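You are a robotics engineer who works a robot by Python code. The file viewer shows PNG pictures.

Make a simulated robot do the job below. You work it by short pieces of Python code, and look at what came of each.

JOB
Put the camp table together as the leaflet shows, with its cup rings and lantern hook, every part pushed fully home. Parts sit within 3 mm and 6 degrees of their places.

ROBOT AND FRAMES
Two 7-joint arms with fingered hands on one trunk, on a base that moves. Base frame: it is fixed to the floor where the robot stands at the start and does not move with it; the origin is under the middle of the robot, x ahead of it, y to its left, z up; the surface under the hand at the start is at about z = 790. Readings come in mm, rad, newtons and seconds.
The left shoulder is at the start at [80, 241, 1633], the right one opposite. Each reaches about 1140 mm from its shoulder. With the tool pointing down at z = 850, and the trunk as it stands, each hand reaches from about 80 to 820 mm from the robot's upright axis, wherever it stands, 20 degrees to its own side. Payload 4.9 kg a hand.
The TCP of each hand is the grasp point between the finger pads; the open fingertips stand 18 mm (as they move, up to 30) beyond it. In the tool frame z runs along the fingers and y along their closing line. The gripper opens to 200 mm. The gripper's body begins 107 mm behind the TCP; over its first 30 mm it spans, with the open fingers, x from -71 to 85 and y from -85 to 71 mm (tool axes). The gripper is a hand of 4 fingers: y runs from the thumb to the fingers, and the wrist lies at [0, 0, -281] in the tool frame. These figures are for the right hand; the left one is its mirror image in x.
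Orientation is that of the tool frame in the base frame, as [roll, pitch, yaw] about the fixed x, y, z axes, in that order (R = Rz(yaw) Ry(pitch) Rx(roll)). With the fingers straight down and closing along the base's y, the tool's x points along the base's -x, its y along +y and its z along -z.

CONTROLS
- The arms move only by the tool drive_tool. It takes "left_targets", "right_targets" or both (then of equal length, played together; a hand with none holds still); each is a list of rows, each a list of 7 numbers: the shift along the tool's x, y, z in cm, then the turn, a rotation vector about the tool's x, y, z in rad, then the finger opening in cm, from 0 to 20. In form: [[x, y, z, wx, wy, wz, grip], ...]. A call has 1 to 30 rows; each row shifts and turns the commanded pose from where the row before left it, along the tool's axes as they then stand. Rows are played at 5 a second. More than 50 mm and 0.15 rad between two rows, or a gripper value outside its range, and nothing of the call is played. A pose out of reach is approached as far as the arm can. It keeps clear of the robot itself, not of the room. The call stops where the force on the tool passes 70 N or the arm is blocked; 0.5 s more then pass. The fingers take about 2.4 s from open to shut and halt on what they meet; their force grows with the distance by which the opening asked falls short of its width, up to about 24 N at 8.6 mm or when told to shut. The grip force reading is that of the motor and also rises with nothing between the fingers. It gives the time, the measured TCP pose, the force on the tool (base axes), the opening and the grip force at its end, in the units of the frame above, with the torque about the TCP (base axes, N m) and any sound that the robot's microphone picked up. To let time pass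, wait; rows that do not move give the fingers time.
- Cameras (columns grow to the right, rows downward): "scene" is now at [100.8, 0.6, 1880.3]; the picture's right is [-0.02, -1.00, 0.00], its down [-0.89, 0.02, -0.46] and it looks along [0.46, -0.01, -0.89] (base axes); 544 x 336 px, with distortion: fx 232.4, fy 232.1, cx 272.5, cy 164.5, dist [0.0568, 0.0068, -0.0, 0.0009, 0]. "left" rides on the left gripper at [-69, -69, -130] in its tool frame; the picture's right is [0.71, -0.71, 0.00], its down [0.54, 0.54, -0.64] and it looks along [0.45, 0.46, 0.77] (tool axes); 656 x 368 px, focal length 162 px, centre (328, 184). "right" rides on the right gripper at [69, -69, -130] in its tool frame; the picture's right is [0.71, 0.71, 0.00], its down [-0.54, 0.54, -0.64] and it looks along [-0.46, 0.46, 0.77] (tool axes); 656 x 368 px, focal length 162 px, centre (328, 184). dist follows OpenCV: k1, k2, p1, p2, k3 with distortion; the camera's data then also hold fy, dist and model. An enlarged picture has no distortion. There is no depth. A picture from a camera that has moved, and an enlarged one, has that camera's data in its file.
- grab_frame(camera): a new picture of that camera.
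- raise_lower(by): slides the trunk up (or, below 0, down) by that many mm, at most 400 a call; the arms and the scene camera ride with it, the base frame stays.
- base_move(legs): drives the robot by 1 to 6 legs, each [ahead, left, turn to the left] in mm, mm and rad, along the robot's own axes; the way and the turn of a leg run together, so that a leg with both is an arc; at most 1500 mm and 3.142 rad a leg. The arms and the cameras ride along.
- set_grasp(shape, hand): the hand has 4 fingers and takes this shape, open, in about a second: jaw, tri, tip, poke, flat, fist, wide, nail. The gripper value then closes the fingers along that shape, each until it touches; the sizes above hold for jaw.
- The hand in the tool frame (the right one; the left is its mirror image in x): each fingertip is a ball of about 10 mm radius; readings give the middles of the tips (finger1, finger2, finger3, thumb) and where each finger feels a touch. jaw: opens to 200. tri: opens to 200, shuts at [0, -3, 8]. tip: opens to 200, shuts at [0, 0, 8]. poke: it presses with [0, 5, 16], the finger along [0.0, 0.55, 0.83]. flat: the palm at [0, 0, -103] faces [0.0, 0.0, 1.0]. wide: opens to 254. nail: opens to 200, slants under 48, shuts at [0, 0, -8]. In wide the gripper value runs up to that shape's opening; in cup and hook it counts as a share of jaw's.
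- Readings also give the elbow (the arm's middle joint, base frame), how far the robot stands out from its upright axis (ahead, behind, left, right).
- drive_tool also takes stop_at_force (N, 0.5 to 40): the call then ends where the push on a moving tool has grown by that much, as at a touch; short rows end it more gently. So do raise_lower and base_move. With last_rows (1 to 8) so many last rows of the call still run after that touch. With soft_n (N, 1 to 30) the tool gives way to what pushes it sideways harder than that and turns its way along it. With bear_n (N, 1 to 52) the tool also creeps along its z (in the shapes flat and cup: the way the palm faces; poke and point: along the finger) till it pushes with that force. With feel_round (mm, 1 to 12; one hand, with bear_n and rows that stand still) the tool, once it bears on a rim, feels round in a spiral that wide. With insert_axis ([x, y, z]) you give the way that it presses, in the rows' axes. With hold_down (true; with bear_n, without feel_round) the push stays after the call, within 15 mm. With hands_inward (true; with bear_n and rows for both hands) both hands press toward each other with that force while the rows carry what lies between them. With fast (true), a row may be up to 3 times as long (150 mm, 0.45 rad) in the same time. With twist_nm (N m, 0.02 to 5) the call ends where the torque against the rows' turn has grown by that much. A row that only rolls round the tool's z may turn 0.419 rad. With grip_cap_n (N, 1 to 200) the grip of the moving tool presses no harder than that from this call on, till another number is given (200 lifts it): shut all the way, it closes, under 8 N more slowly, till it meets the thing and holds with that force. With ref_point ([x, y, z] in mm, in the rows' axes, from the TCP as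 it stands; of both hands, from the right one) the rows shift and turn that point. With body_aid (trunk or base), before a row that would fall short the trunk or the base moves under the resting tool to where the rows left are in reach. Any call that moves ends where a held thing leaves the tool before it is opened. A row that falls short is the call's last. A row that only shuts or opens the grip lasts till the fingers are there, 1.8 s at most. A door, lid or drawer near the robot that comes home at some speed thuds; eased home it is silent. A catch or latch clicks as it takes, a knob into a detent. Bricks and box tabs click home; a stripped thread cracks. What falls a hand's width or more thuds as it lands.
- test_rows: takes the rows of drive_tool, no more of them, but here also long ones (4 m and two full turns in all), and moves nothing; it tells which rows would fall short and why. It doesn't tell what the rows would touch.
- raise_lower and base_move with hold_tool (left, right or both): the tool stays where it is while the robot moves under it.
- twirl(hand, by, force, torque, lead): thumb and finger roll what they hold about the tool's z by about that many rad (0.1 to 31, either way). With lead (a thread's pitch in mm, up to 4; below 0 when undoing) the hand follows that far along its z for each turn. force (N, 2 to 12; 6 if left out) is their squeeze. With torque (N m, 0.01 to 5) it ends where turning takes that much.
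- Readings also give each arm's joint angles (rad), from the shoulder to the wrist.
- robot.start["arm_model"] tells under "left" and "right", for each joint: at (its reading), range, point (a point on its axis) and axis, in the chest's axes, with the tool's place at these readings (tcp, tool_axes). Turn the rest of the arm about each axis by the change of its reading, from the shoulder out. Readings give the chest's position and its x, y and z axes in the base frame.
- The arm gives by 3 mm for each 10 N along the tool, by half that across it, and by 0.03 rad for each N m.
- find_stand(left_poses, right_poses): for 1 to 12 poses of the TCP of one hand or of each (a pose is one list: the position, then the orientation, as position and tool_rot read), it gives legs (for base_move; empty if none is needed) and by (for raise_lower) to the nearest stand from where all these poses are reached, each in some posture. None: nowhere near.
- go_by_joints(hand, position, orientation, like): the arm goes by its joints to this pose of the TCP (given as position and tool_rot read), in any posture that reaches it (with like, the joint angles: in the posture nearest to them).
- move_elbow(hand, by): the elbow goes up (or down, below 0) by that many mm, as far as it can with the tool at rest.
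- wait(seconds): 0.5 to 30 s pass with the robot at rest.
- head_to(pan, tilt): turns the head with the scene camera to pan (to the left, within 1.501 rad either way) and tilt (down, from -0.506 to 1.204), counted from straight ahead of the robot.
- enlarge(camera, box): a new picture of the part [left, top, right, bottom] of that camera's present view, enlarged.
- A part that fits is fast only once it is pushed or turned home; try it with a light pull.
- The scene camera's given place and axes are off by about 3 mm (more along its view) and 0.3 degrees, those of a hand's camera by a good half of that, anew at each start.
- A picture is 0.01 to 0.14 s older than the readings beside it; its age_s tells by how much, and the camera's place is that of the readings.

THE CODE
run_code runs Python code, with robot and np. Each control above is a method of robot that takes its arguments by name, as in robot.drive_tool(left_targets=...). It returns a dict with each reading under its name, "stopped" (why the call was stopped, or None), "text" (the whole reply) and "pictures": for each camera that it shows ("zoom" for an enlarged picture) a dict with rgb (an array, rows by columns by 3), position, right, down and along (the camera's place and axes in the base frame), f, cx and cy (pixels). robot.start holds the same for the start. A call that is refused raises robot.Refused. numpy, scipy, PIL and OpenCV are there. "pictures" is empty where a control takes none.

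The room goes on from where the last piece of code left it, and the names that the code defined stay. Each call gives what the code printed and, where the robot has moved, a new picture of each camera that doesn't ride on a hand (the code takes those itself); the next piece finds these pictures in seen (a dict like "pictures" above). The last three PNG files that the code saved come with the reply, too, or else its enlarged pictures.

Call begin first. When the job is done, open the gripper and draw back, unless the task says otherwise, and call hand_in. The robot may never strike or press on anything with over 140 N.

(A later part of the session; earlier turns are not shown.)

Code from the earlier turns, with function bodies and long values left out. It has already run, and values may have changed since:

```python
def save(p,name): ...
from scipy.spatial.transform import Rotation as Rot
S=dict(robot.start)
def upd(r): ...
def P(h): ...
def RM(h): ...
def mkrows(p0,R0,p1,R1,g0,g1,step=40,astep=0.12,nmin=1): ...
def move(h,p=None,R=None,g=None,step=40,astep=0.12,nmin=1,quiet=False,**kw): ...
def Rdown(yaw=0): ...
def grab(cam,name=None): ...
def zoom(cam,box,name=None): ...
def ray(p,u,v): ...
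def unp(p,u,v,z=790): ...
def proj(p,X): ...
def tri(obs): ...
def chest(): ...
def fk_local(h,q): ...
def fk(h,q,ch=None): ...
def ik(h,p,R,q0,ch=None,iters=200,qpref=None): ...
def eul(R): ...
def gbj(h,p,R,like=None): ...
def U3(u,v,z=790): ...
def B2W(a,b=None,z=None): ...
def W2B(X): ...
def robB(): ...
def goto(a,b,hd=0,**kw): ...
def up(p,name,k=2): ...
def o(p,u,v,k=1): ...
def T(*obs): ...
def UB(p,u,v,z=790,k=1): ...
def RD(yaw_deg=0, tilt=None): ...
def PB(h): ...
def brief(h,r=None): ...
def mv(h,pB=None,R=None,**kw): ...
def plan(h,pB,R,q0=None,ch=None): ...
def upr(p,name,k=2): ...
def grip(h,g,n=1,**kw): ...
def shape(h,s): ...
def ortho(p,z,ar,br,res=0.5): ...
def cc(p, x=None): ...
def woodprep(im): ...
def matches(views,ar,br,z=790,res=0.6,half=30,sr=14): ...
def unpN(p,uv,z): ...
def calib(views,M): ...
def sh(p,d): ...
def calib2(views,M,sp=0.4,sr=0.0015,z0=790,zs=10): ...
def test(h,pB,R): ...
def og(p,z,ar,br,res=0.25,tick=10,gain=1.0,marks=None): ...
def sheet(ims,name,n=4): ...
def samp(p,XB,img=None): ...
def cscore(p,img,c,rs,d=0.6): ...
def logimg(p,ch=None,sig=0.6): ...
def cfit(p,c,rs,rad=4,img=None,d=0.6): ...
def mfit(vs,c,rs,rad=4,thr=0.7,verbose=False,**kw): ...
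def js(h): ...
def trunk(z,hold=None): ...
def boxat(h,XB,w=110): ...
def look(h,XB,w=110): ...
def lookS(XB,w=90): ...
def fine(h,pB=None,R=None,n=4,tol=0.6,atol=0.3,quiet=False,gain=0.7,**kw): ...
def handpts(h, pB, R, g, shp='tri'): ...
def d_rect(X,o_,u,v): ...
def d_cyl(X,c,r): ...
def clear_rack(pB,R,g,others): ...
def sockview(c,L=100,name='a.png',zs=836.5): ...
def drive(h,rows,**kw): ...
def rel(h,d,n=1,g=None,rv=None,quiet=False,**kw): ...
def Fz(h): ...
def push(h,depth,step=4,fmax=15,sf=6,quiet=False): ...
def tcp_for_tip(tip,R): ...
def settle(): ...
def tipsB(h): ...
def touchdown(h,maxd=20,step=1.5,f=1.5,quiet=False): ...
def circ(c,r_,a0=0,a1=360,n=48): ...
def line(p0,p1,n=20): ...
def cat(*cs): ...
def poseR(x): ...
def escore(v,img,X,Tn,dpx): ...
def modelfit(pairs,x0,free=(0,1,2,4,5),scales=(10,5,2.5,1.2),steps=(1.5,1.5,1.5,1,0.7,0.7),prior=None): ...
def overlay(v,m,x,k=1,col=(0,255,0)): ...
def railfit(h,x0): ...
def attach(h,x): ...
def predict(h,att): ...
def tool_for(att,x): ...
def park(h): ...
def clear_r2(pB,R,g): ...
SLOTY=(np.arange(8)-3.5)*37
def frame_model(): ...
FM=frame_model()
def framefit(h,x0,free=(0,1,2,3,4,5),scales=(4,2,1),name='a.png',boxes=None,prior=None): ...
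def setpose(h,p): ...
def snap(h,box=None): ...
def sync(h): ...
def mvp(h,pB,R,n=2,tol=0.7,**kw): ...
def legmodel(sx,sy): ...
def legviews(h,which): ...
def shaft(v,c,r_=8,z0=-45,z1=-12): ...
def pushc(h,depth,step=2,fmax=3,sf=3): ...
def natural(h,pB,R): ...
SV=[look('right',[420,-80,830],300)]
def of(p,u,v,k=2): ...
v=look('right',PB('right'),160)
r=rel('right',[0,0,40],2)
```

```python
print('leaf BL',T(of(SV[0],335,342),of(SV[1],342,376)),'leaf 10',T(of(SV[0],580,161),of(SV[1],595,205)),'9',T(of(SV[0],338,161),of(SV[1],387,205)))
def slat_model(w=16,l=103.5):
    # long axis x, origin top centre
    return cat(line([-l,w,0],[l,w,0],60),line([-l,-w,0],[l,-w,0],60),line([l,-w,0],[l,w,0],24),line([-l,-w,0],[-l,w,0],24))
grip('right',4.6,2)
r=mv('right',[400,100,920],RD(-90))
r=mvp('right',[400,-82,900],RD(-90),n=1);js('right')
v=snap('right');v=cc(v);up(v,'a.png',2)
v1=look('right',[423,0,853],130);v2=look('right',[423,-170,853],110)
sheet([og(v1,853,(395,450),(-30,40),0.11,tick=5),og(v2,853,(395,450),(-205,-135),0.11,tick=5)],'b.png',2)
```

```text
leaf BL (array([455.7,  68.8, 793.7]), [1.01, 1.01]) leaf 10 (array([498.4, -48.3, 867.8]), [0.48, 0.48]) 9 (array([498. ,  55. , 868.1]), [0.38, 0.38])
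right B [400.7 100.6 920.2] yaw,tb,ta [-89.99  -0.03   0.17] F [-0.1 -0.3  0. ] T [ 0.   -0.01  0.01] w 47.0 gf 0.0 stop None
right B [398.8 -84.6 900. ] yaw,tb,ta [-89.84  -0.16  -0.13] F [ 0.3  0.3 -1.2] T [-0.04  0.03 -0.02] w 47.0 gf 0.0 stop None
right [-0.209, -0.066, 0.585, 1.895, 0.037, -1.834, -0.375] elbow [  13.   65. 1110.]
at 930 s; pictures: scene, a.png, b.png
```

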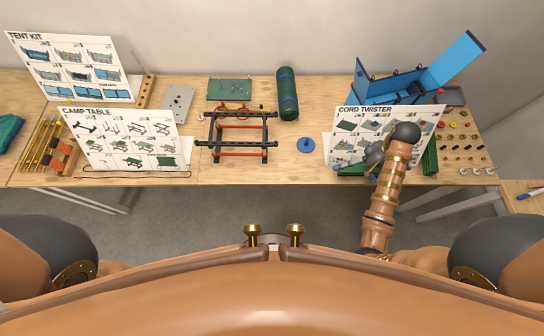

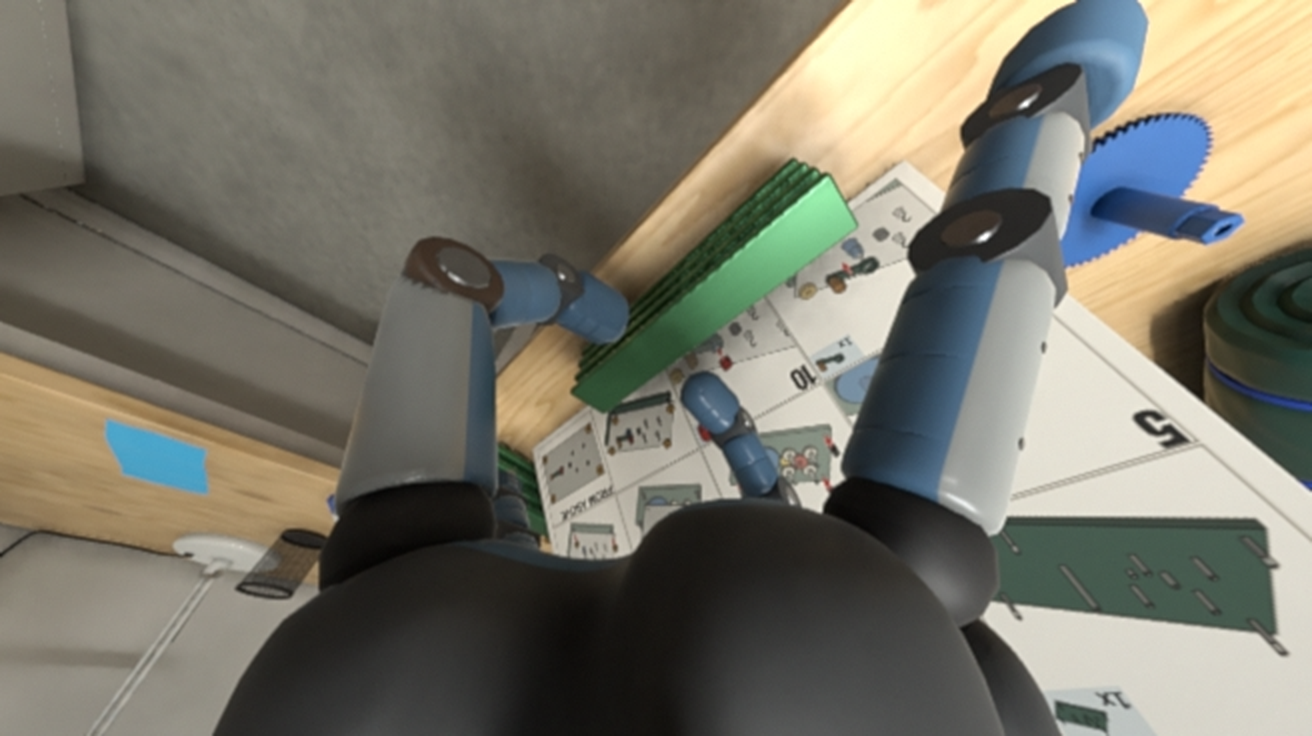

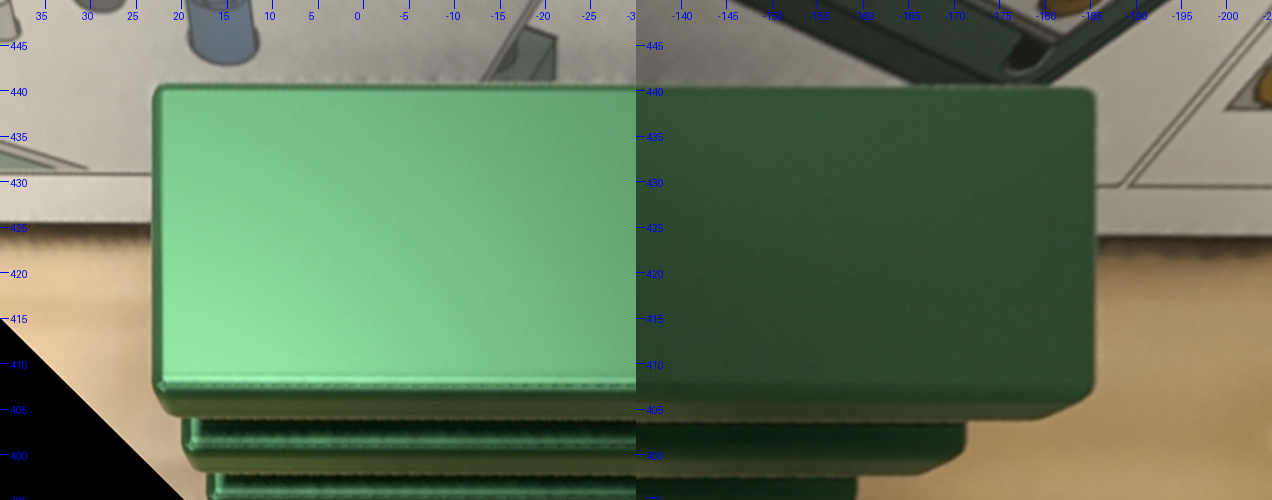

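```python
r=mv('right',[380,-82,950],RD(-90))
shape('right','tri');grip('right',6.8,2)
r=mvp('right',[423.6,-81.5,890],RD(-135),n=2);js('right')
SM=cat(line([-102,17.2,-1],[102,17.2,-1],70),line([-102,-17.2,-1],[102,-17.2,-1],70),line([104.6,-15,-.6],[104.6,15,-.6],30),line([-104.8,-15,-1],[-104.8,15,-1],30))
def slatfit(h,x0,free=(0,1,2,4,5),scales=(6,3,1.5,1),name='a.png',prior=None):
    R=poseR(x0)
    vs=[look(h,x0[:3]+R@[-85,0,0],130),look(h,x0[:3]+R@[60,0,0],130)]
    x,s=modelfit([(v,SM) for v in vs],x0,free=free,scales=scales,steps=(1.5,1.5,1.5,.7,.7,.7),prior=prior)
    print('slat',x.round(2),round(s,3),'rel',(x[:3]-PB(h)).round(1))
    if name: sheet([overlay(v,SM,x) for v in vs],name,2)
    return x,vs
xs,vs=slatfit('right',np.array([423.6,-81.5,853,0,0,-90]),free=(0,1,2,5))
```

```text
right B [379.3 -81.8 950.6] yaw,tb,ta [-90.27  -0.09  -0.  ] F [0.5 0.5 0.1] T [ 0.   -0.01  0.03] w 47.0 gf 0.1 stop None
right B [424.8 -81.2 890.6] yaw,tb,ta [-134.79    0.38   -0.02] F [0.3 0.1 0.6] T [ 0.01 -0.01 -0.03] w 68.8 gf 0.1 stop None
right [-0.168, -0.005, 0.541, 1.819, 0.002, -1.817, 0.401] elbow [  41.   71. 1112.]
slat [423.41 -82.08 852.78   0.     0.   -90.07] 0.305 rel [ -1.4  -0.9 -37.8]
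at 938 s; pictures: scene, a.png
```

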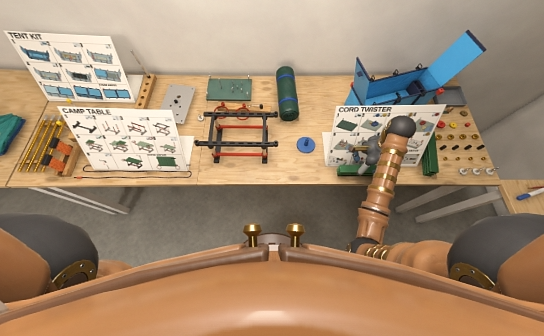

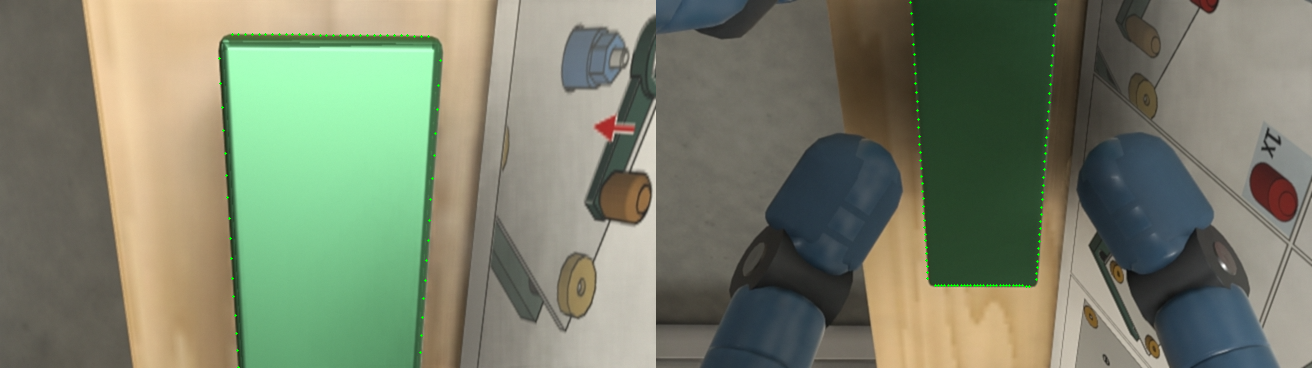

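```python
r=mvp('right',[xs[0],xs[1]+0.5,xs[2]+8],RD(-135+xs[5]+90),n=3,tol=0.6,stop_at_force=2.5)
xs,vs=slatfit('right',xs,free=(0,1,2,5),scales=(3,1.5,1),name=None)
r=grip('right',0,3,grip_cap_n=9);brief('right');print(r.get('right_touch'),S['right_fingertips'])
sync('right');xs,vs=slatfit('right',xs,scales=(3,1.5,1),name=None);ATT=attach('right',xs)
r=rel('right',[0,0,25],5,stop_at_force=5);sync('right');print(S['right_mean force'])
xs,vs=slatfit('right',predict('right',ATT),scales=(3,1.5,1));ATT=attach('right',xs)
robot.wait(seconds=8);sync('right');xs,vs=slatfit('right',predict('right',ATT),scales=(3,1.5,1));ATT=attach('right',xs)
```

```text
right B [424.7 -81.7 861.6] yaw,tb,ta [-135.43   -0.11   -0.31] F [-0.   0.5  0.1] T [-0.03 -0.01 -0.01] w 68.8 gf 0.1 stop None
slat [423.34 -83.26 852.81   0.     0.   -90.19] 0.313 rel [-1.3 -1.6 -8.8]
right B [422.3 -82.1 860.8] yaw,tb,ta [-135.31   -0.19   -0.11] F [ 0.3 -0.2  0.4] T [-0.02  0.01  0.01] w 54.4 gf 9.0 stop None
[[29.2, -4.7, 8.6], [-4.0, 28.1, 7.1], [-30.0, 4.3, 7.2], [4.4, -29.4, 7.2]] [[33.6, 0.8, 8.5], [0.3, 32.3, 7.8], [-35.0, -0.7, 7.1], [0.1, -34.9, 6.7]]
slat [424.4  -84.55 854.35   0.    -0.27 -90.81] 0.308 rel [-0.3 -2.9 -7.1]
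right B [423.5 -81.7 885.5] yaw,tb,ta [-135.31   -0.19   -0.11] F [-0.3  0.3 -0.7] T [-0.03  0.03 -0.02] w 54.1 gf 9.0 stop None
[0.18, -0.1, -0.63]
slat [423.83 -84.55 878.31  -0.01   0.04 -90.19] 0.303 rel [-0.3 -2.8 -7.4]
slat [423.6  -84.71 878.17  -0.02   0.42 -90.42] 0.306 rel [-0.5 -3.  -7.6]
at 955 s; pictures: scene, a.png
```

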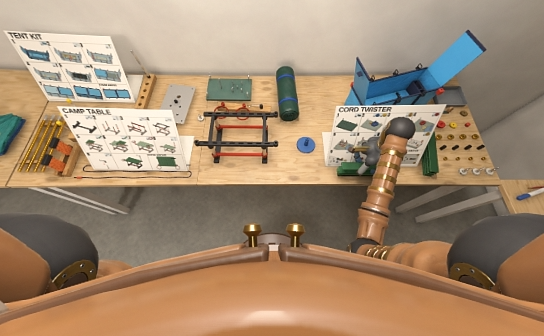

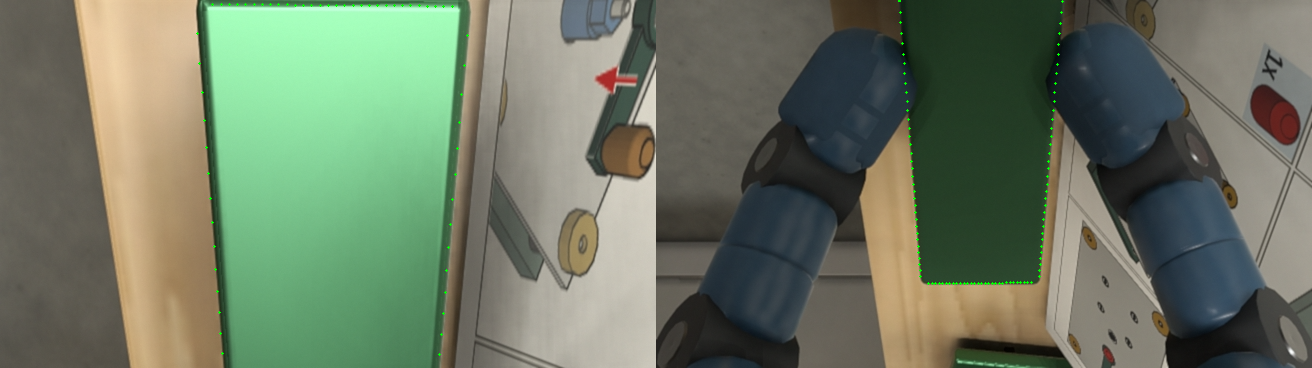

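```python
SM=cat(SM,line([-103.4,-14,0],[-103.4,14,0],30))
r=rel('right',[-15,0,35],3)
r=mv('right',[410,150,930],RD(-135),step=30)
r=mv('right',[480,230,1000],RD(-90),step=30);js('right')
r=mv('right',[575,500,1000],RD(-45),step=30);js('right')
r=mvp('right',[579,570,985],RD(-45.8),n=1)
xs,vs=slatfit('right',predict('right',ATT),scales=(3,1.5,1),name=None);ATT=attach('right',xs)
v=snap('right');up(v,'b.png',2)
def framefit2(h,x0,ys,free=(0,1,2,5),scales=(4,2,1),name='a.png',w=150):
    R=poseR(x0)
    vs=[look(h,x0[:3]+R@[sx*75,y,0],w) for sx in(-1,1) for y in ys]
    x,s=modelfit([(v,FM) for v in vs],x0,free=free,scales=scales,steps=(1.5,1.5,1.5,.7,.7,.7))
    print('frame',x.round(2),round(s,3))
    if name: sheet([overlay(v,FM,x) for v in vs],name,2)
    return x,vs
xf,vs=framefit2('right',np.array([577.5,472,946,0,0,-0.8]),(140,50))
```

```text
right B [407.4 -81.6 919.5] yaw,tb,ta [-135.31   -0.19   -0.11] F [ 0.   0.5 -0.6] T [0.   0.05 0.04] w 53.8 gf 9.2 stop None
right B [411.9 148.2 930.6] yaw,tb,ta [-134.97   -0.02   -0.19] F [ 0.1  0.  -0.8] T [0.01 0.03 0.  ] w 53.8 gf 8.6 stop None
right B [ 479.3  230.3 1001.4] yaw,tb,ta [-90.16   0.43   0.52] F [-0.9  0.1 -0.1] T [0.03 0.01 0.01] w 54.1 gf 8.6 stop None
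right [-1.285, 0.337, 1.194, 1.906, -0.339, -2.018, -0.044] elbow [  88.  232. 1143.]
right B [ 576.5  502.2 1001.1] yaw,tb,ta [-44.84  -0.3   -0.43] F [ 0.5 -0.9  0. ] T [ 0.05 -0.05 -0.01] w 54.1 gf 9.0 stop None
right [-1.07, 0.726, 0.782, 1.216, -0.501, -1.749, -0.468] elbow [ 186.  352. 1246.]
right B [577.9 571.4 983.2] yaw,tb,ta [-45.74  -0.05   0.07] F [ 0.7 -0.6 -0.8] T [ 0.01 -0.01  0.  ] w 54.1 gf 8.6 stop None
slat [581.13 571.07 975.87  -0.04   0.75  -0.88] 0.177 rel [ 3.2 -0.3 -7.3]
frame [576.58 473.72 945.78   0.     0.    -0.84] 0.068
at 966 s; pictures: scene, b.png, a.png
```

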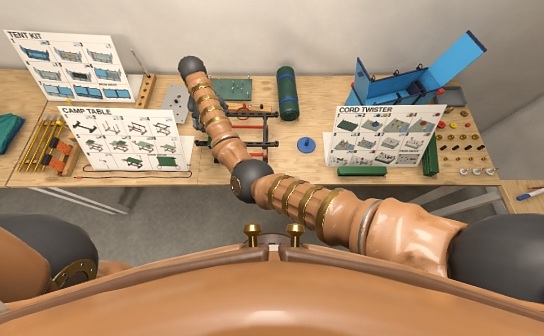

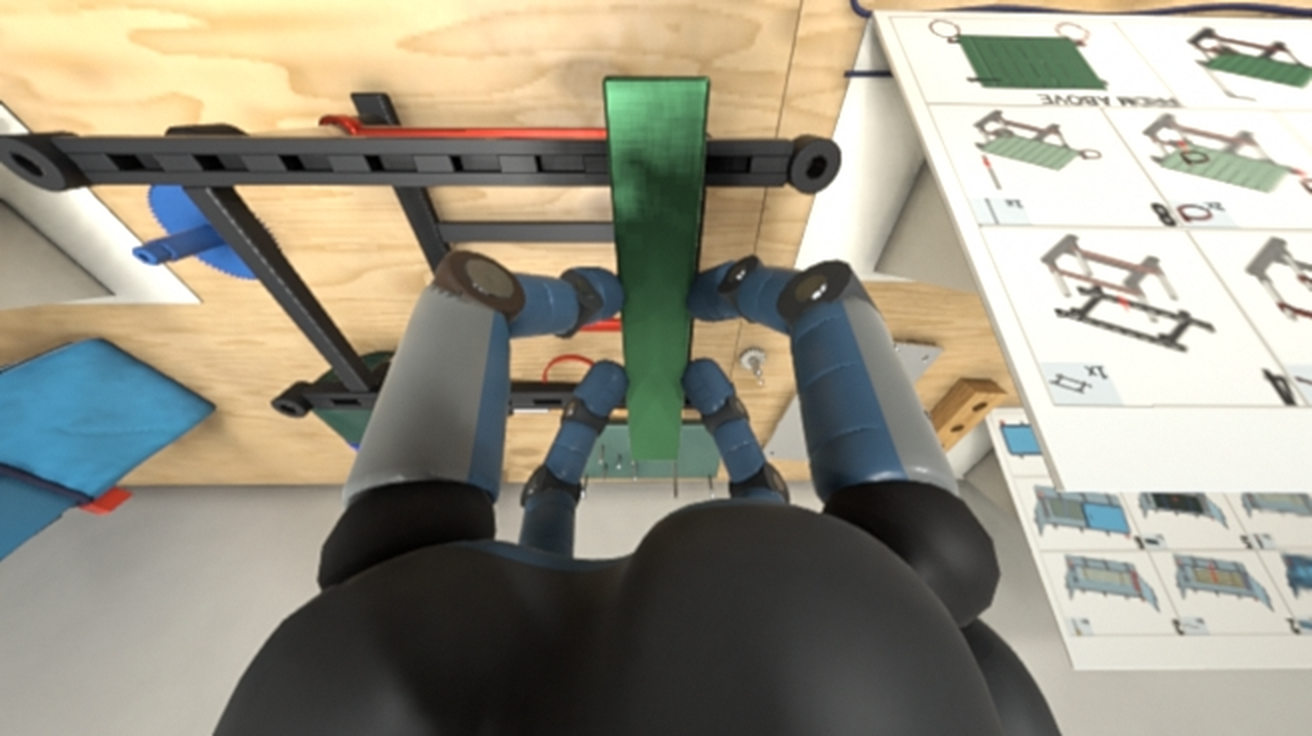

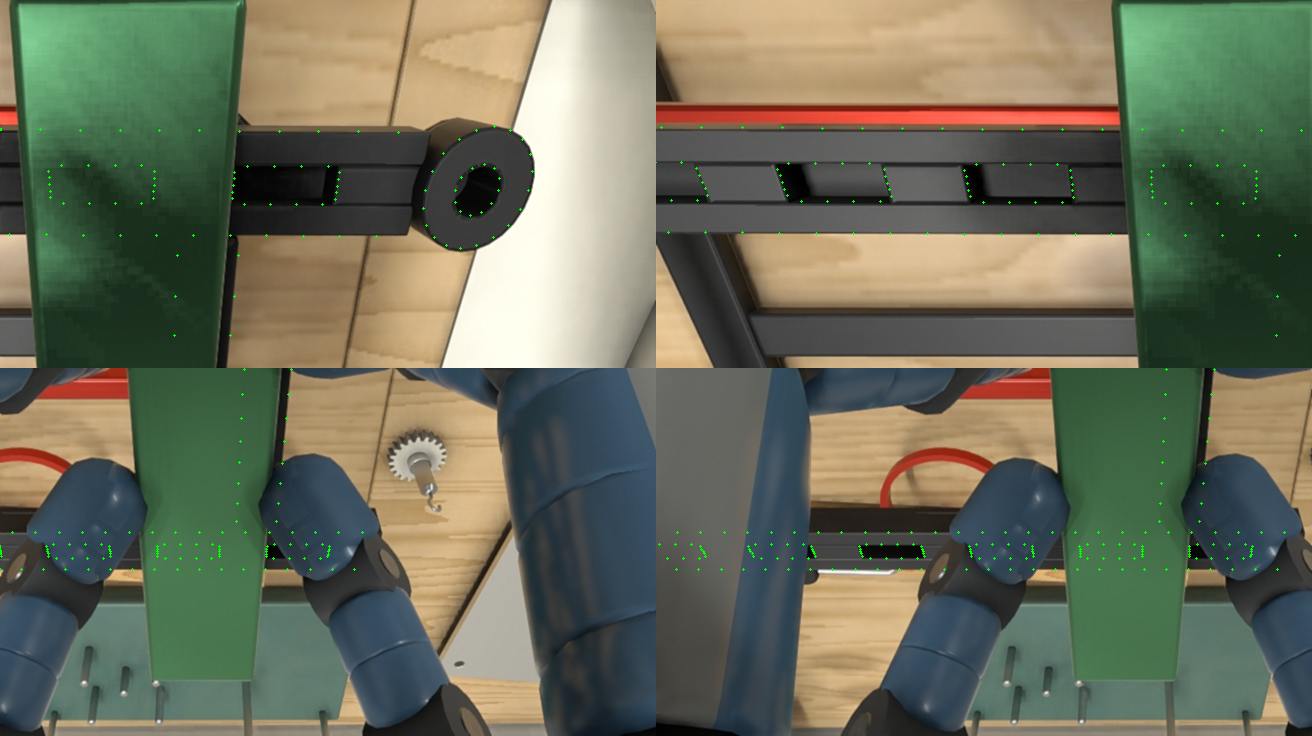

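```python
XF=xf.copy()
def slatfit(h,x0,free=(0,1,2,4,5),scales=(4,2,1),name='a.png',prior=None):
    R=poseR(x0)
    vs=[look(h,x0[:3]+R@[-92,0,0],130),look(h,x0[:3]+R@[60,0,0],130)]
    best=None
    for dx in(0,-1.5,1.5):
        x1=np.array(x0,float);x1[:3]+=R@[dx,0,0]
        x,s=modelfit([(v,SM) for v in vs],x1,free=free,scales=scales if dx==0 else (1.5,1),steps=(1.5,1.5,1.5,.7,.7,.7),prior=prior)
        if best is None or s>best[1]: best=(x,s)
        if dx==0: x0=x
    x,s=best
    print('slat',x.round(2),round(s,3),'rel',(x[:3]-PB(h)).round(1))
    if name: sheet([overlay(v,SM,x) for v in vs],name,2)
    return x,vs
xs,vs=slatfit('right',predict('right',ATT));ATT=attach('right',xs)
```

```text
slat [579.85 571.05 976.72  -0.04   0.74  -0.84] 0.223 rel [ 1.9 -0.3 -6.5]
at 966 s; pictures: a.png
```

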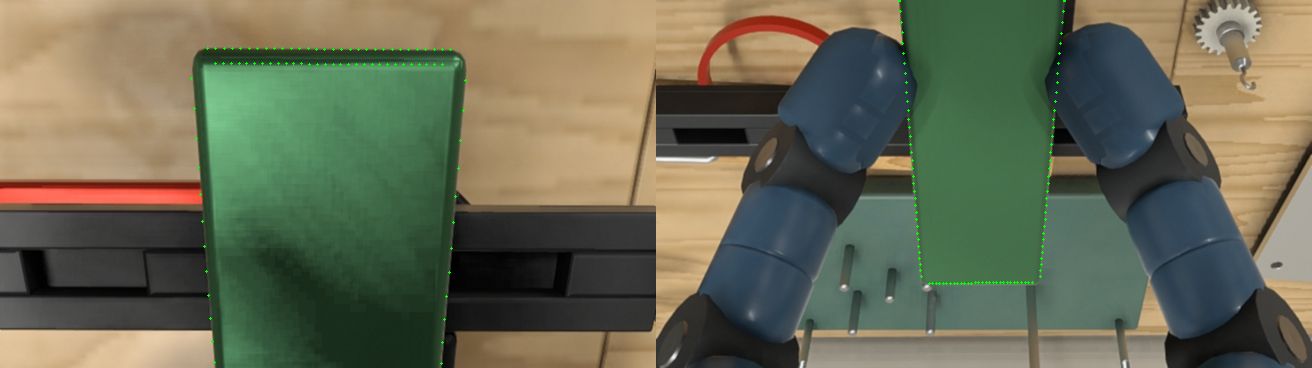

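```python
def slat_target(xf,k,dz,roll=0,dy=0):
    # dz: height of the slat's top above its home; roll: left edge up (deg)
    Rf=poseR(xf);c=xf[:3]+Rf@[0,SLOTY[::-1][k]+dy,8+dz]
    return np.r_[c,roll,0,xf[5]]
def quickfit(h,k,name='a.png'):
    global XF,ATT
    sync(h)
    x0=predict(h,ATT);y=SLOTY[::-1][k];Rf=poseR(XF)
    R=poseR(x0)
    vs=[look(h,x0[:3]+R@[-88,0,0],150),look(h,x0[:3]+R@[62,0,0],150)]
    xs,s=modelfit([(v,SM) for v in vs],x0,free=(0,1,2,4,5),scales=(1.5,1),steps=(1.5,1.5,1.5,.7,.7,.7),prior=(2,2,2,1,1,1))
    ATT=attach(h,xs)
    side=-1 if k<7 else 1
    vf=[look(h,XF[:3]+Rf@[-75,y+side*50,0],150),look(h,XF[:3]+Rf@[75,y+side*50,0],150)]
    X,Tn=FM;m=(X[:,1]<y-22) if k<7 else (X[:,1]<y-20)
    m&=(np.abs(X[:,1]-y)<130)
    if k<7: mod=(X[m],Tn[m])
    else: mod=(X[m],Tn[m]);vf=[look(h,XF[:3]+Rf@[-75,-150,0],130),look(h,XF[:3]+Rf@[75,-160,0],130)]
    xf,s2=modelfit([(v,mod) for v in vf],XF,free=(0,1,2,5) if k<6 else (0,1),scales=(3,1.5,1),steps=(1.5,1.5,1.5,.7,.7,.4),prior=(3,3,1,1,1,0.3))
    e=Rf.T@(xs[:3]-xf[:3])-[0,y,8]
    print('  slat-home',e.round(2),'roll,pitch',xs[3:5].round(2),'dyaw',round(xs[5]-xf[5],2),'| frame',xf.round(1),'s',round(s,2),round(s2,2))
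    if name: sheet([overlay(v,SM,xs) for v in vs]+[overlay(v,mod,xf) for v in vf],name,2)
    return xs,xf
def servo(h,k,dz,roll=0,dy=0,n=6,tol=0.45,ytol=0.2):
    for i in range(n):
        xs,xf=quickfit(h,k)
        xt=slat_target(xf,k,dz,roll,dy);d=xt[:3]-xs[:3]
        if np.linalg.norm(d[:2])<tol and abs(d[2])<1.2 and abs(xt[5]-xs[5])<ytol and abs(xs[4])<0.6 and abs(xs[3]-roll)<1: return xs,xf
        pt,Rt=tool_for(ATT,xt)
        g=1 if np.linalg.norm(d)>3 else 0.8
        r=mv(h,PB(h)+g*(pt-PB(h)),RM(h)@Rot.from_rotvec(g*Rot.from_matrix(RM(h).T@Rt).as_rotvec()).as_matrix(),step=10,astep=0.05,quiet=True,stop_at_force=3)
        if r['stopped'] or r['short']: brief(h);break
    return quickfit(h,k)
pt,Rt=tool_for(ATT,slat_target(XF,0,16));r=mv('right',pt,Rt,step=10);js('right')
xs,xf=servo('right',0,10.5)
```

```text
right B [576.  602.5 976.2] yaw,tb,ta [-45.75  -0.83  -0.23] F [ 0.8 -0.2 -0.9] T [-0.    0.04  0.01] w 54.1 gf 8.5 stop None
right [-1.028, 0.873, 0.719, 0.838, -0.538, -1.555, -0.265] elbow [ 219.  382. 1295.]
  slat-home [ 0.43  0.25 16.51] roll,pitch [-0.26  0.16] dyaw -0.04 | frame [577.4 472.8 945.8   0.    0.   -0.8] s 0.23 0.27
  slat-home [-0.59 -0.38 10.62] roll,pitch [0.15 0.4 ] dyaw -0.03 | frame [577.3 472.9 946.    0.    0.   -0.8] s 0.24 0.25
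  slat-home [-0.88 -0.34 10.68] roll,pitch [ 0.11 -0.59] dyaw 0.04 | frame [577.4 473.1 946.8   0.    0.   -0.8] s 0.24 0.25
  slat-home [ 0.13 -0.32 10.23] roll,pitch [0.03 0.01] dyaw 0.08 | frame [578.  472.7 945.2   0.    0.   -0.8] s 0.24 0.25
at 971 s; pictures: scene, a.png
```

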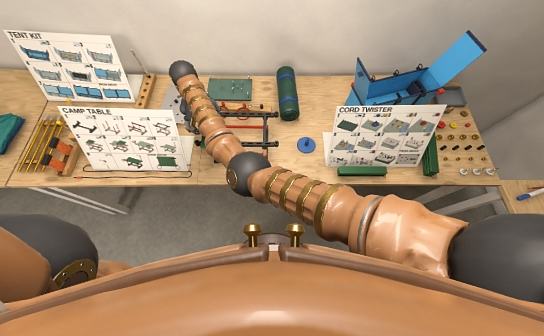

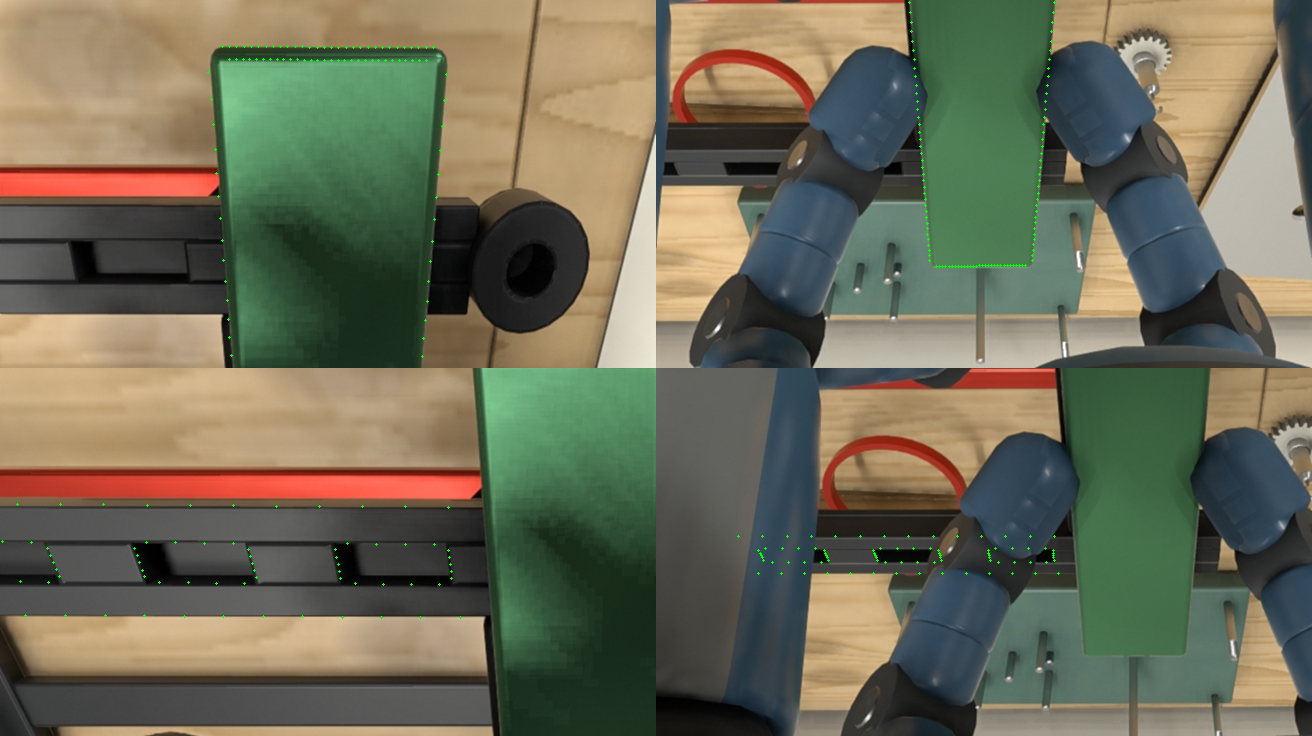

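```python
hd=pushc('right',12,1.5,2.0,3);print(hd,S.get('right_touch'))
xs,xf=quickfit('right',0)
```

```text
z [577.1 602.3 969.5] F [ 0.3 -0.   0.3] T [ 0.03  0.05 -0.03] 
  z [578.4 602.3 967.9] F [0.5 1.1 1.5] T [ 0.    0.09 -0.04] 
  z [577.3 602.4 968.9] F [-0.6  1.5  2.4] T [ 0.04  0.07 -0.01] 
[] [[28.9, -3.8, 7.0], [-3.8, 28.9, 6.2], [-30.3, 5.2, 6.1], [4.8, -29.9, 6.2]]
  slat-home [ 0.54 -0.98  7.89] roll,pitch [0.02 0.44] dyaw 0.05 | frame [576.9 473.6 946.8   0.    0.   -0.9] s 0.24 0.25
at 974 s; pictures: scene, a.png
```

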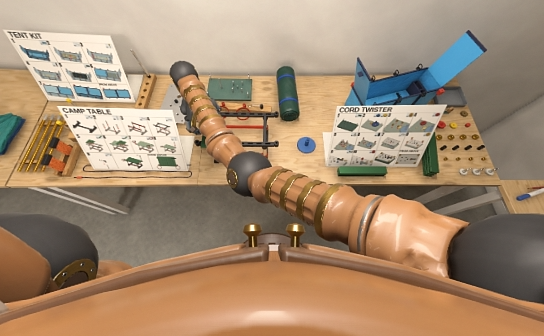

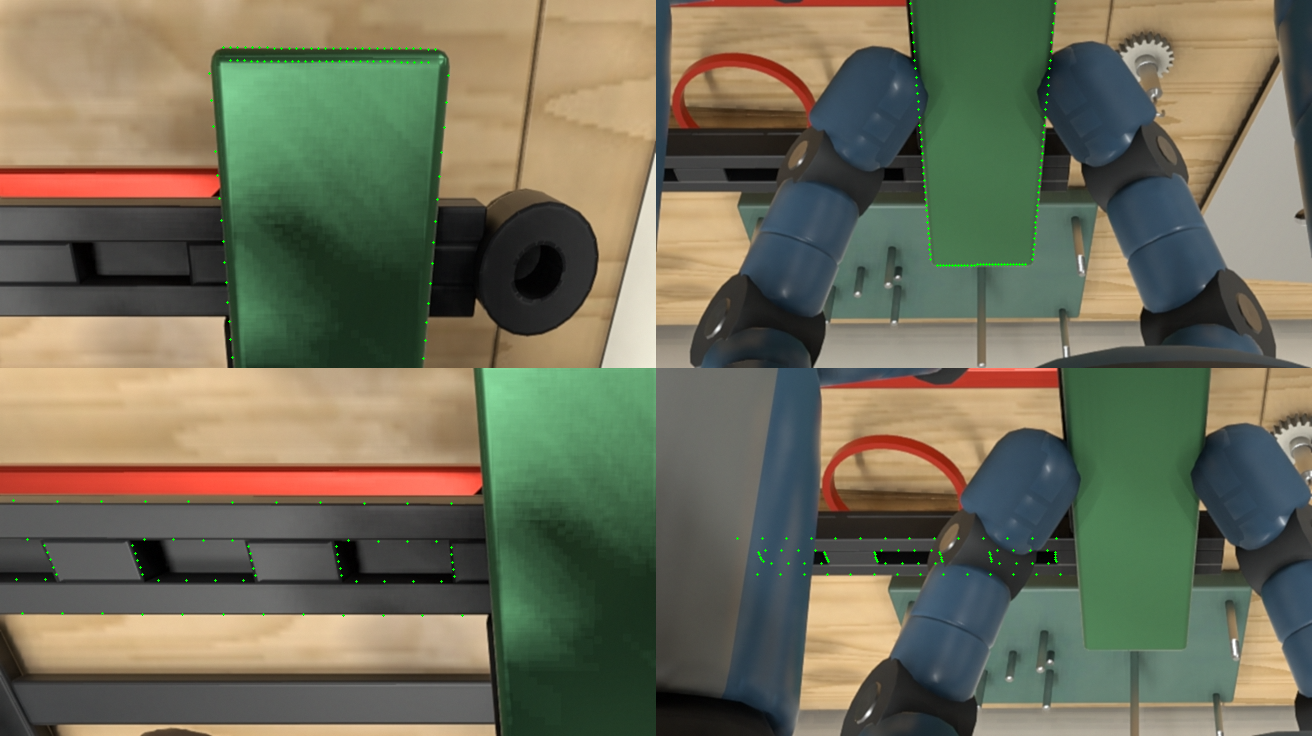

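```python
import inspect
p=snap('right');upr(p,'b.png',2) if True else None
xs,xf=quickfit('right',0)
brief('right');print(tipsB('right'))
```

```text
  slat-home [ 0.4  -0.61  7.96] roll,pitch [0.02 0.44] dyaw -0.06 | frame [577.1 473.3 946.8   0.    0.   -0.8] s 0.24 0.25
right B [577.2 602.4 968.8] yaw,tb,ta [-45.75  -0.55   0.12] F [0.7 1.4 2.3] T [-0.01  0.02  0.02] w 53.8 gf 9.3 stop None
[[552.93073824 626.96869079 961.33993466]
 [601.20018914 625.55967336 962.79759721]
 [600.72675548 577.48113179 961.58941614]
 [552.0739189  577.54856757 961.42526591]]
at 974 s; pictures: scene, b.png, a.png
```

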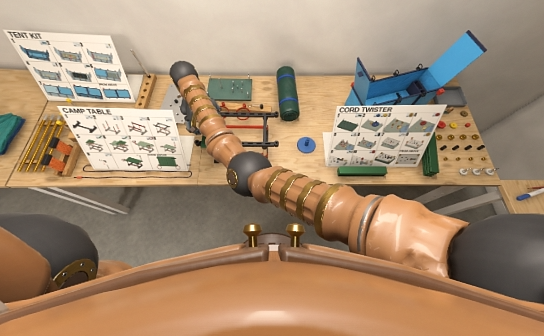

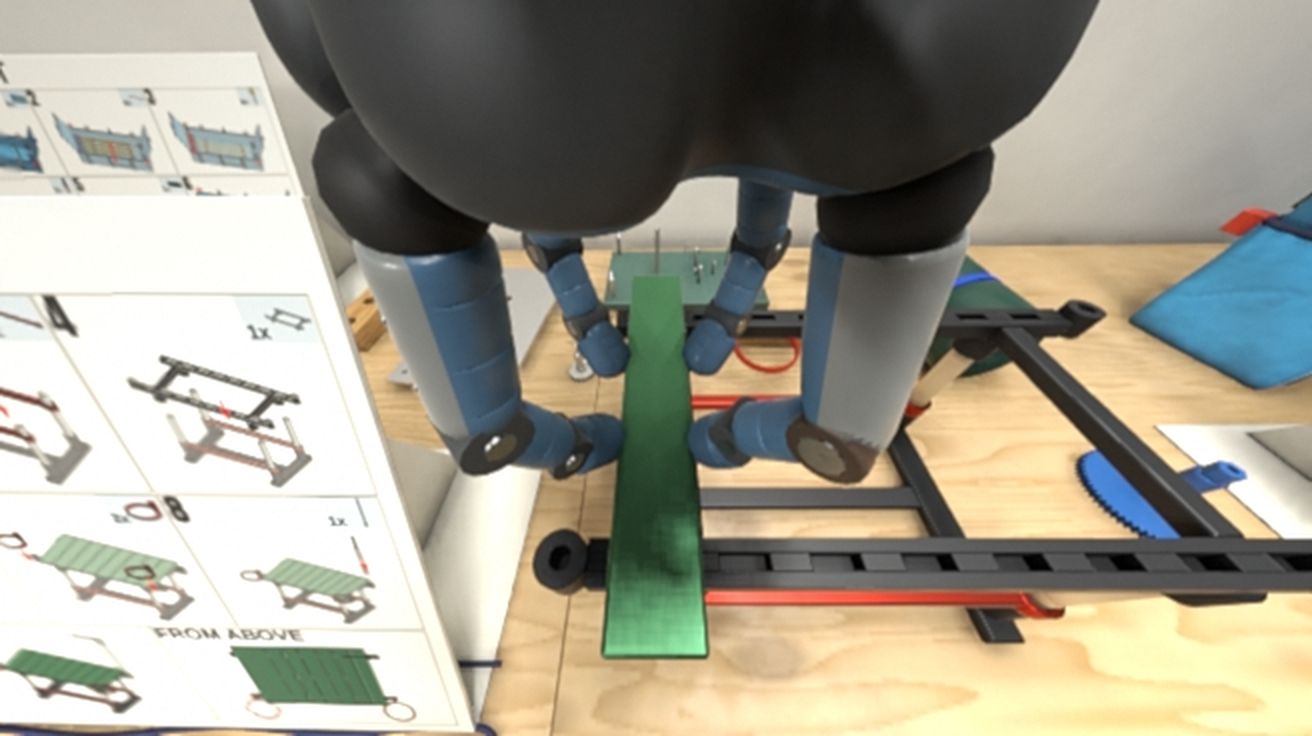

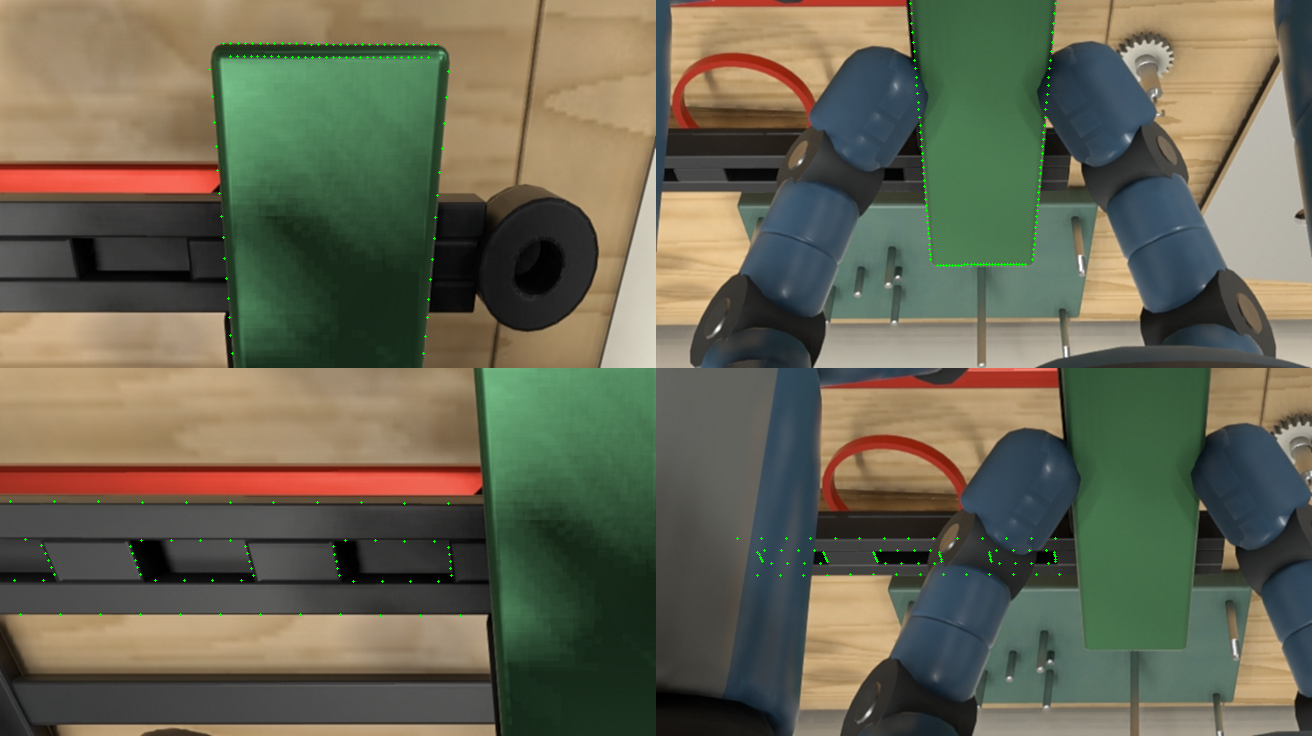

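```python
h='right'
rel(h,[0,0,1.0],1);rel(h,[-0.5,0.9,0],1);xs,xf=quickfit(h,0)
pushc(h,4,step=1.5,fmax=3,sf=3);xs,xf=quickfit(h,0)
```

```text
right B [576.8 601.5 968.7] yaw,tb,ta [-45.75  -0.63   0.22] F [0.7 1.7 2.2] T [0.01 0.07 0.03] w 53.8 gf 8.8 stop None
right B [576.2 602.3 966.1] yaw,tb,ta [-45.75  -0.55   0.14] F [-0.4  0.2 -0.8] T [ 0.02  0.02 -0.01] w 53.8 gf 8.7 stop None
  slat-home [ 0.06 -0.01  6.96] roll,pitch [-0.03  0.17] dyaw 0.06 | frame [577.3 472.8 945.7   0.    0.   -0.8] s 0.24 0.25
  z [576.5 601.9 965. ] F [-0.2  0.7  0. ] T [0.03 0.02 0.01] 
  z [577.8 603.2 964.5] F [-1.  -0.1  0.2] T [0.01 0.04 0.04] 
  z [577.8 603.2 964.3] F [-1.7  0.4  0.5] T [0.01 0.   0.05] 
  slat-home [ 0.38 -0.17  4.29] roll,pitch [-0.04  0.16] dyaw 0.18 | frame [577.5 473.6 946.    0.    0.   -1. ] s 0.24 0.24
at 978 s; pictures: scene, a.png
```

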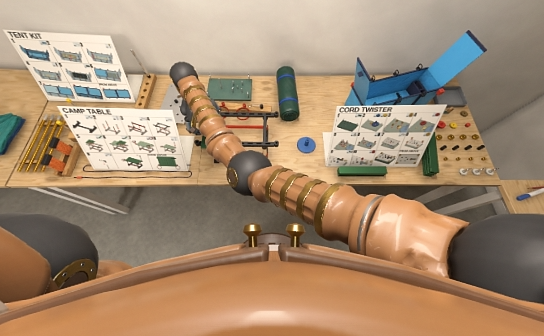

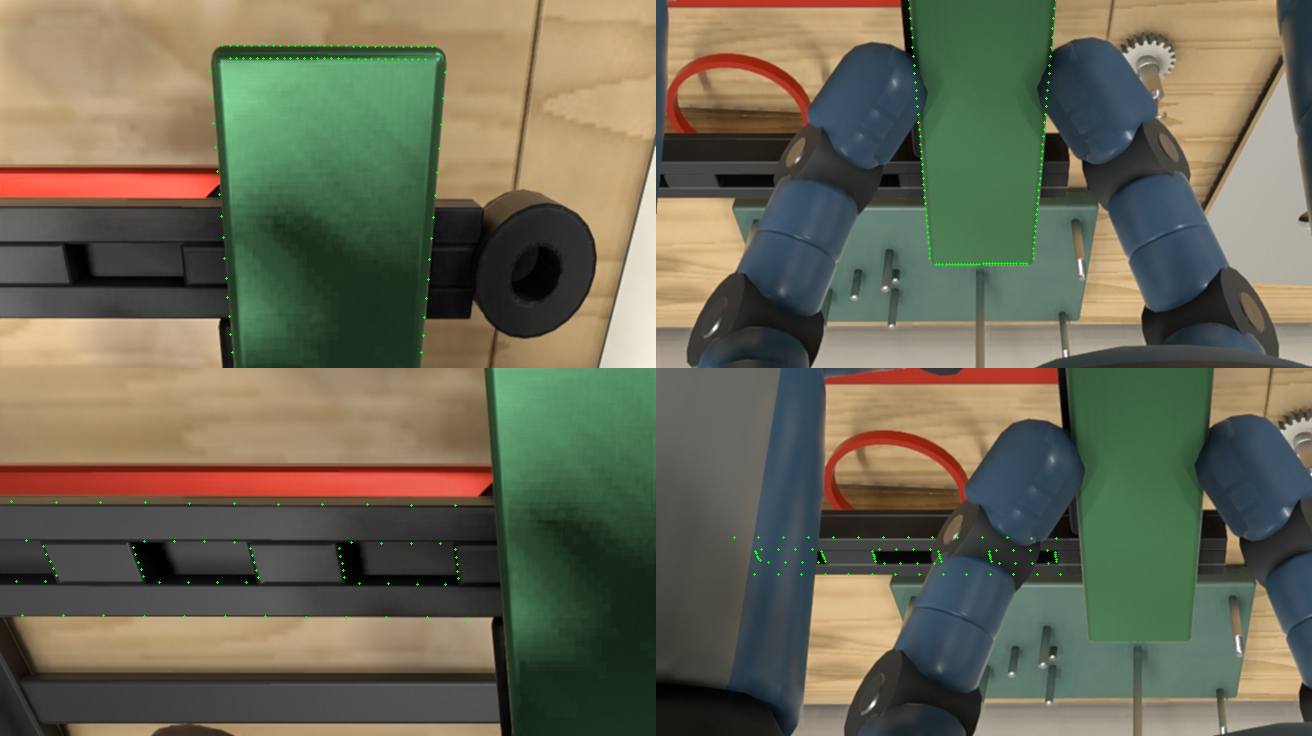

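```python
rel(h,[-0.5,0,0],1)
pushc(h,4.5,step=1.5,fmax=4,sf=4);xs,xf=quickfit(h,0);print(S['right_touch'] if 'right_touch' in S else None)
```

```text
right B [575.6 602.8 964.4] yaw,tb,ta [-45.64  -0.72   0.22] F [ 2.  -1.3  0.2] T [ 0.02 -0.05  0.07] w 53.8 gf 8.5 stop None
  z [577.2 602.6 964. ] F [-0.7 -0.9  3.3] T [-0.1  -0.05  0.  ] 
  z [577.2 602.6 963.7] F [ 0.9 -3.   4.5] T [-0.11 -0.12  0.06] 
  slat-home [0.14 0.3  4.04] roll,pitch [-0.18 -0.04] dyaw -0.01 | frame [576.6 471.9 946.1   0.    0.   -0.8] s 0.24 0.24
[[29.2, -4.5, 7.7], [-4.6, 28.1, 7.3], [-30.7, 3.7, 9.9], [5.1, -30.3, 8.7]]
at 981 s; pictures: scene, a.png
```

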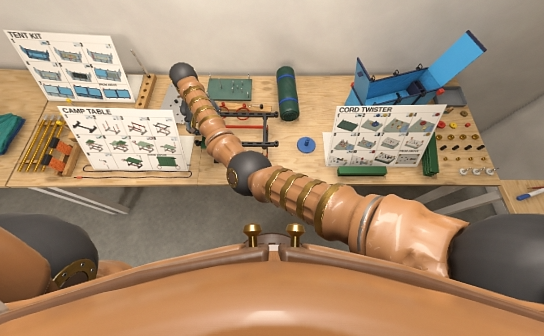

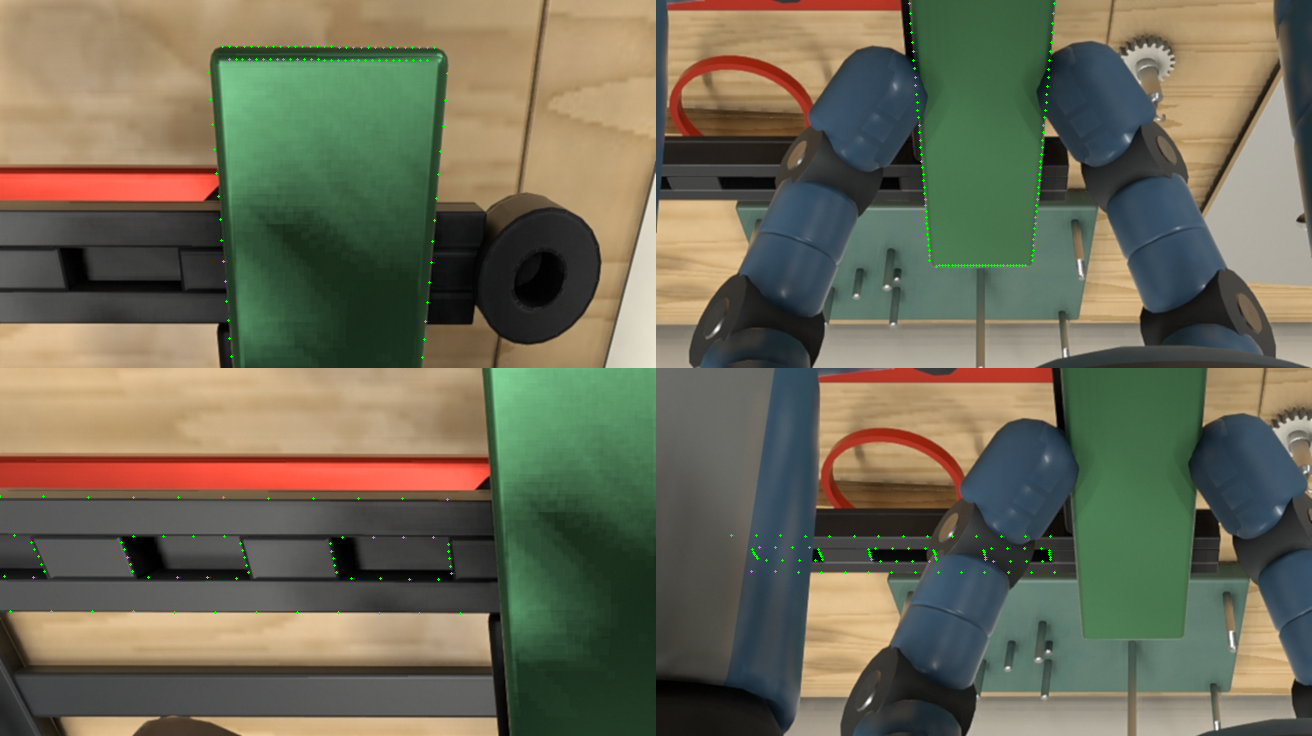

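```python
rel(h,[0,0,0.8],1);grip(h,6.6,3);brief(h);rel(h,[0,0,25],2)
sync(h)
def slatlook(h,k,dz=2,name='a.png',free=(0,1,2,3,4,5)):
    x0=slat_target(XF,k,dz);R=poseR(x0)
    vs=[look(h,x0[:3]+R@[-88,0,0],150),look(h,x0[:3]+R@[62,0,0],150)]
    xs,s=modelfit([(v,SM) for v in vs],x0,free=free,scales=(4,2,1),steps=(1.5,1.5,1.5,.7,.7,.7),prior=(2,2,4,4,2,1))
    e=poseR(XF).T@(xs[:3]-XF[:3])-[0,SLOTY[::-1][k],8]
    print('slat',k,'-home',e.round(2),'rpy',xs[3:].round(2),round(s,2))
    if name: sheet([overlay(v,SM,xs) for v in vs],name,2)
    return xs
xs=slatlook(h,0,3);upr(snap(h),'b.png',2)
```

```text
right B [575.9 603.4 964.7] yaw,tb,ta [-45.75  -0.96  -0.03] F [ 0.4 -1.6  2.6] T [-0.08 -0.12  0.05] w 55.6 gf 8.8 stop None
right B [575.2 602.4 961.6] yaw,tb,ta [-45.75  -0.8    0.14] F [ 0.3 -0.4 -0.2] T [0.   0.03 0.02] w 65.5 gf 0.0 stop None
right B [575.3 603.3 987.6] yaw,tb,ta [-45.75  -0.55   0.22] F [-0.9  0.7 -0.1] T [-0.02  0.03 -0.04] w 65.0 gf 0.1 stop None
slat 0 -home [0.93 0.01 1.86] rpy [ 0.08  0.72 -0.75] 0.27
at 984 s; pictures: scene, a.png, b.png
```

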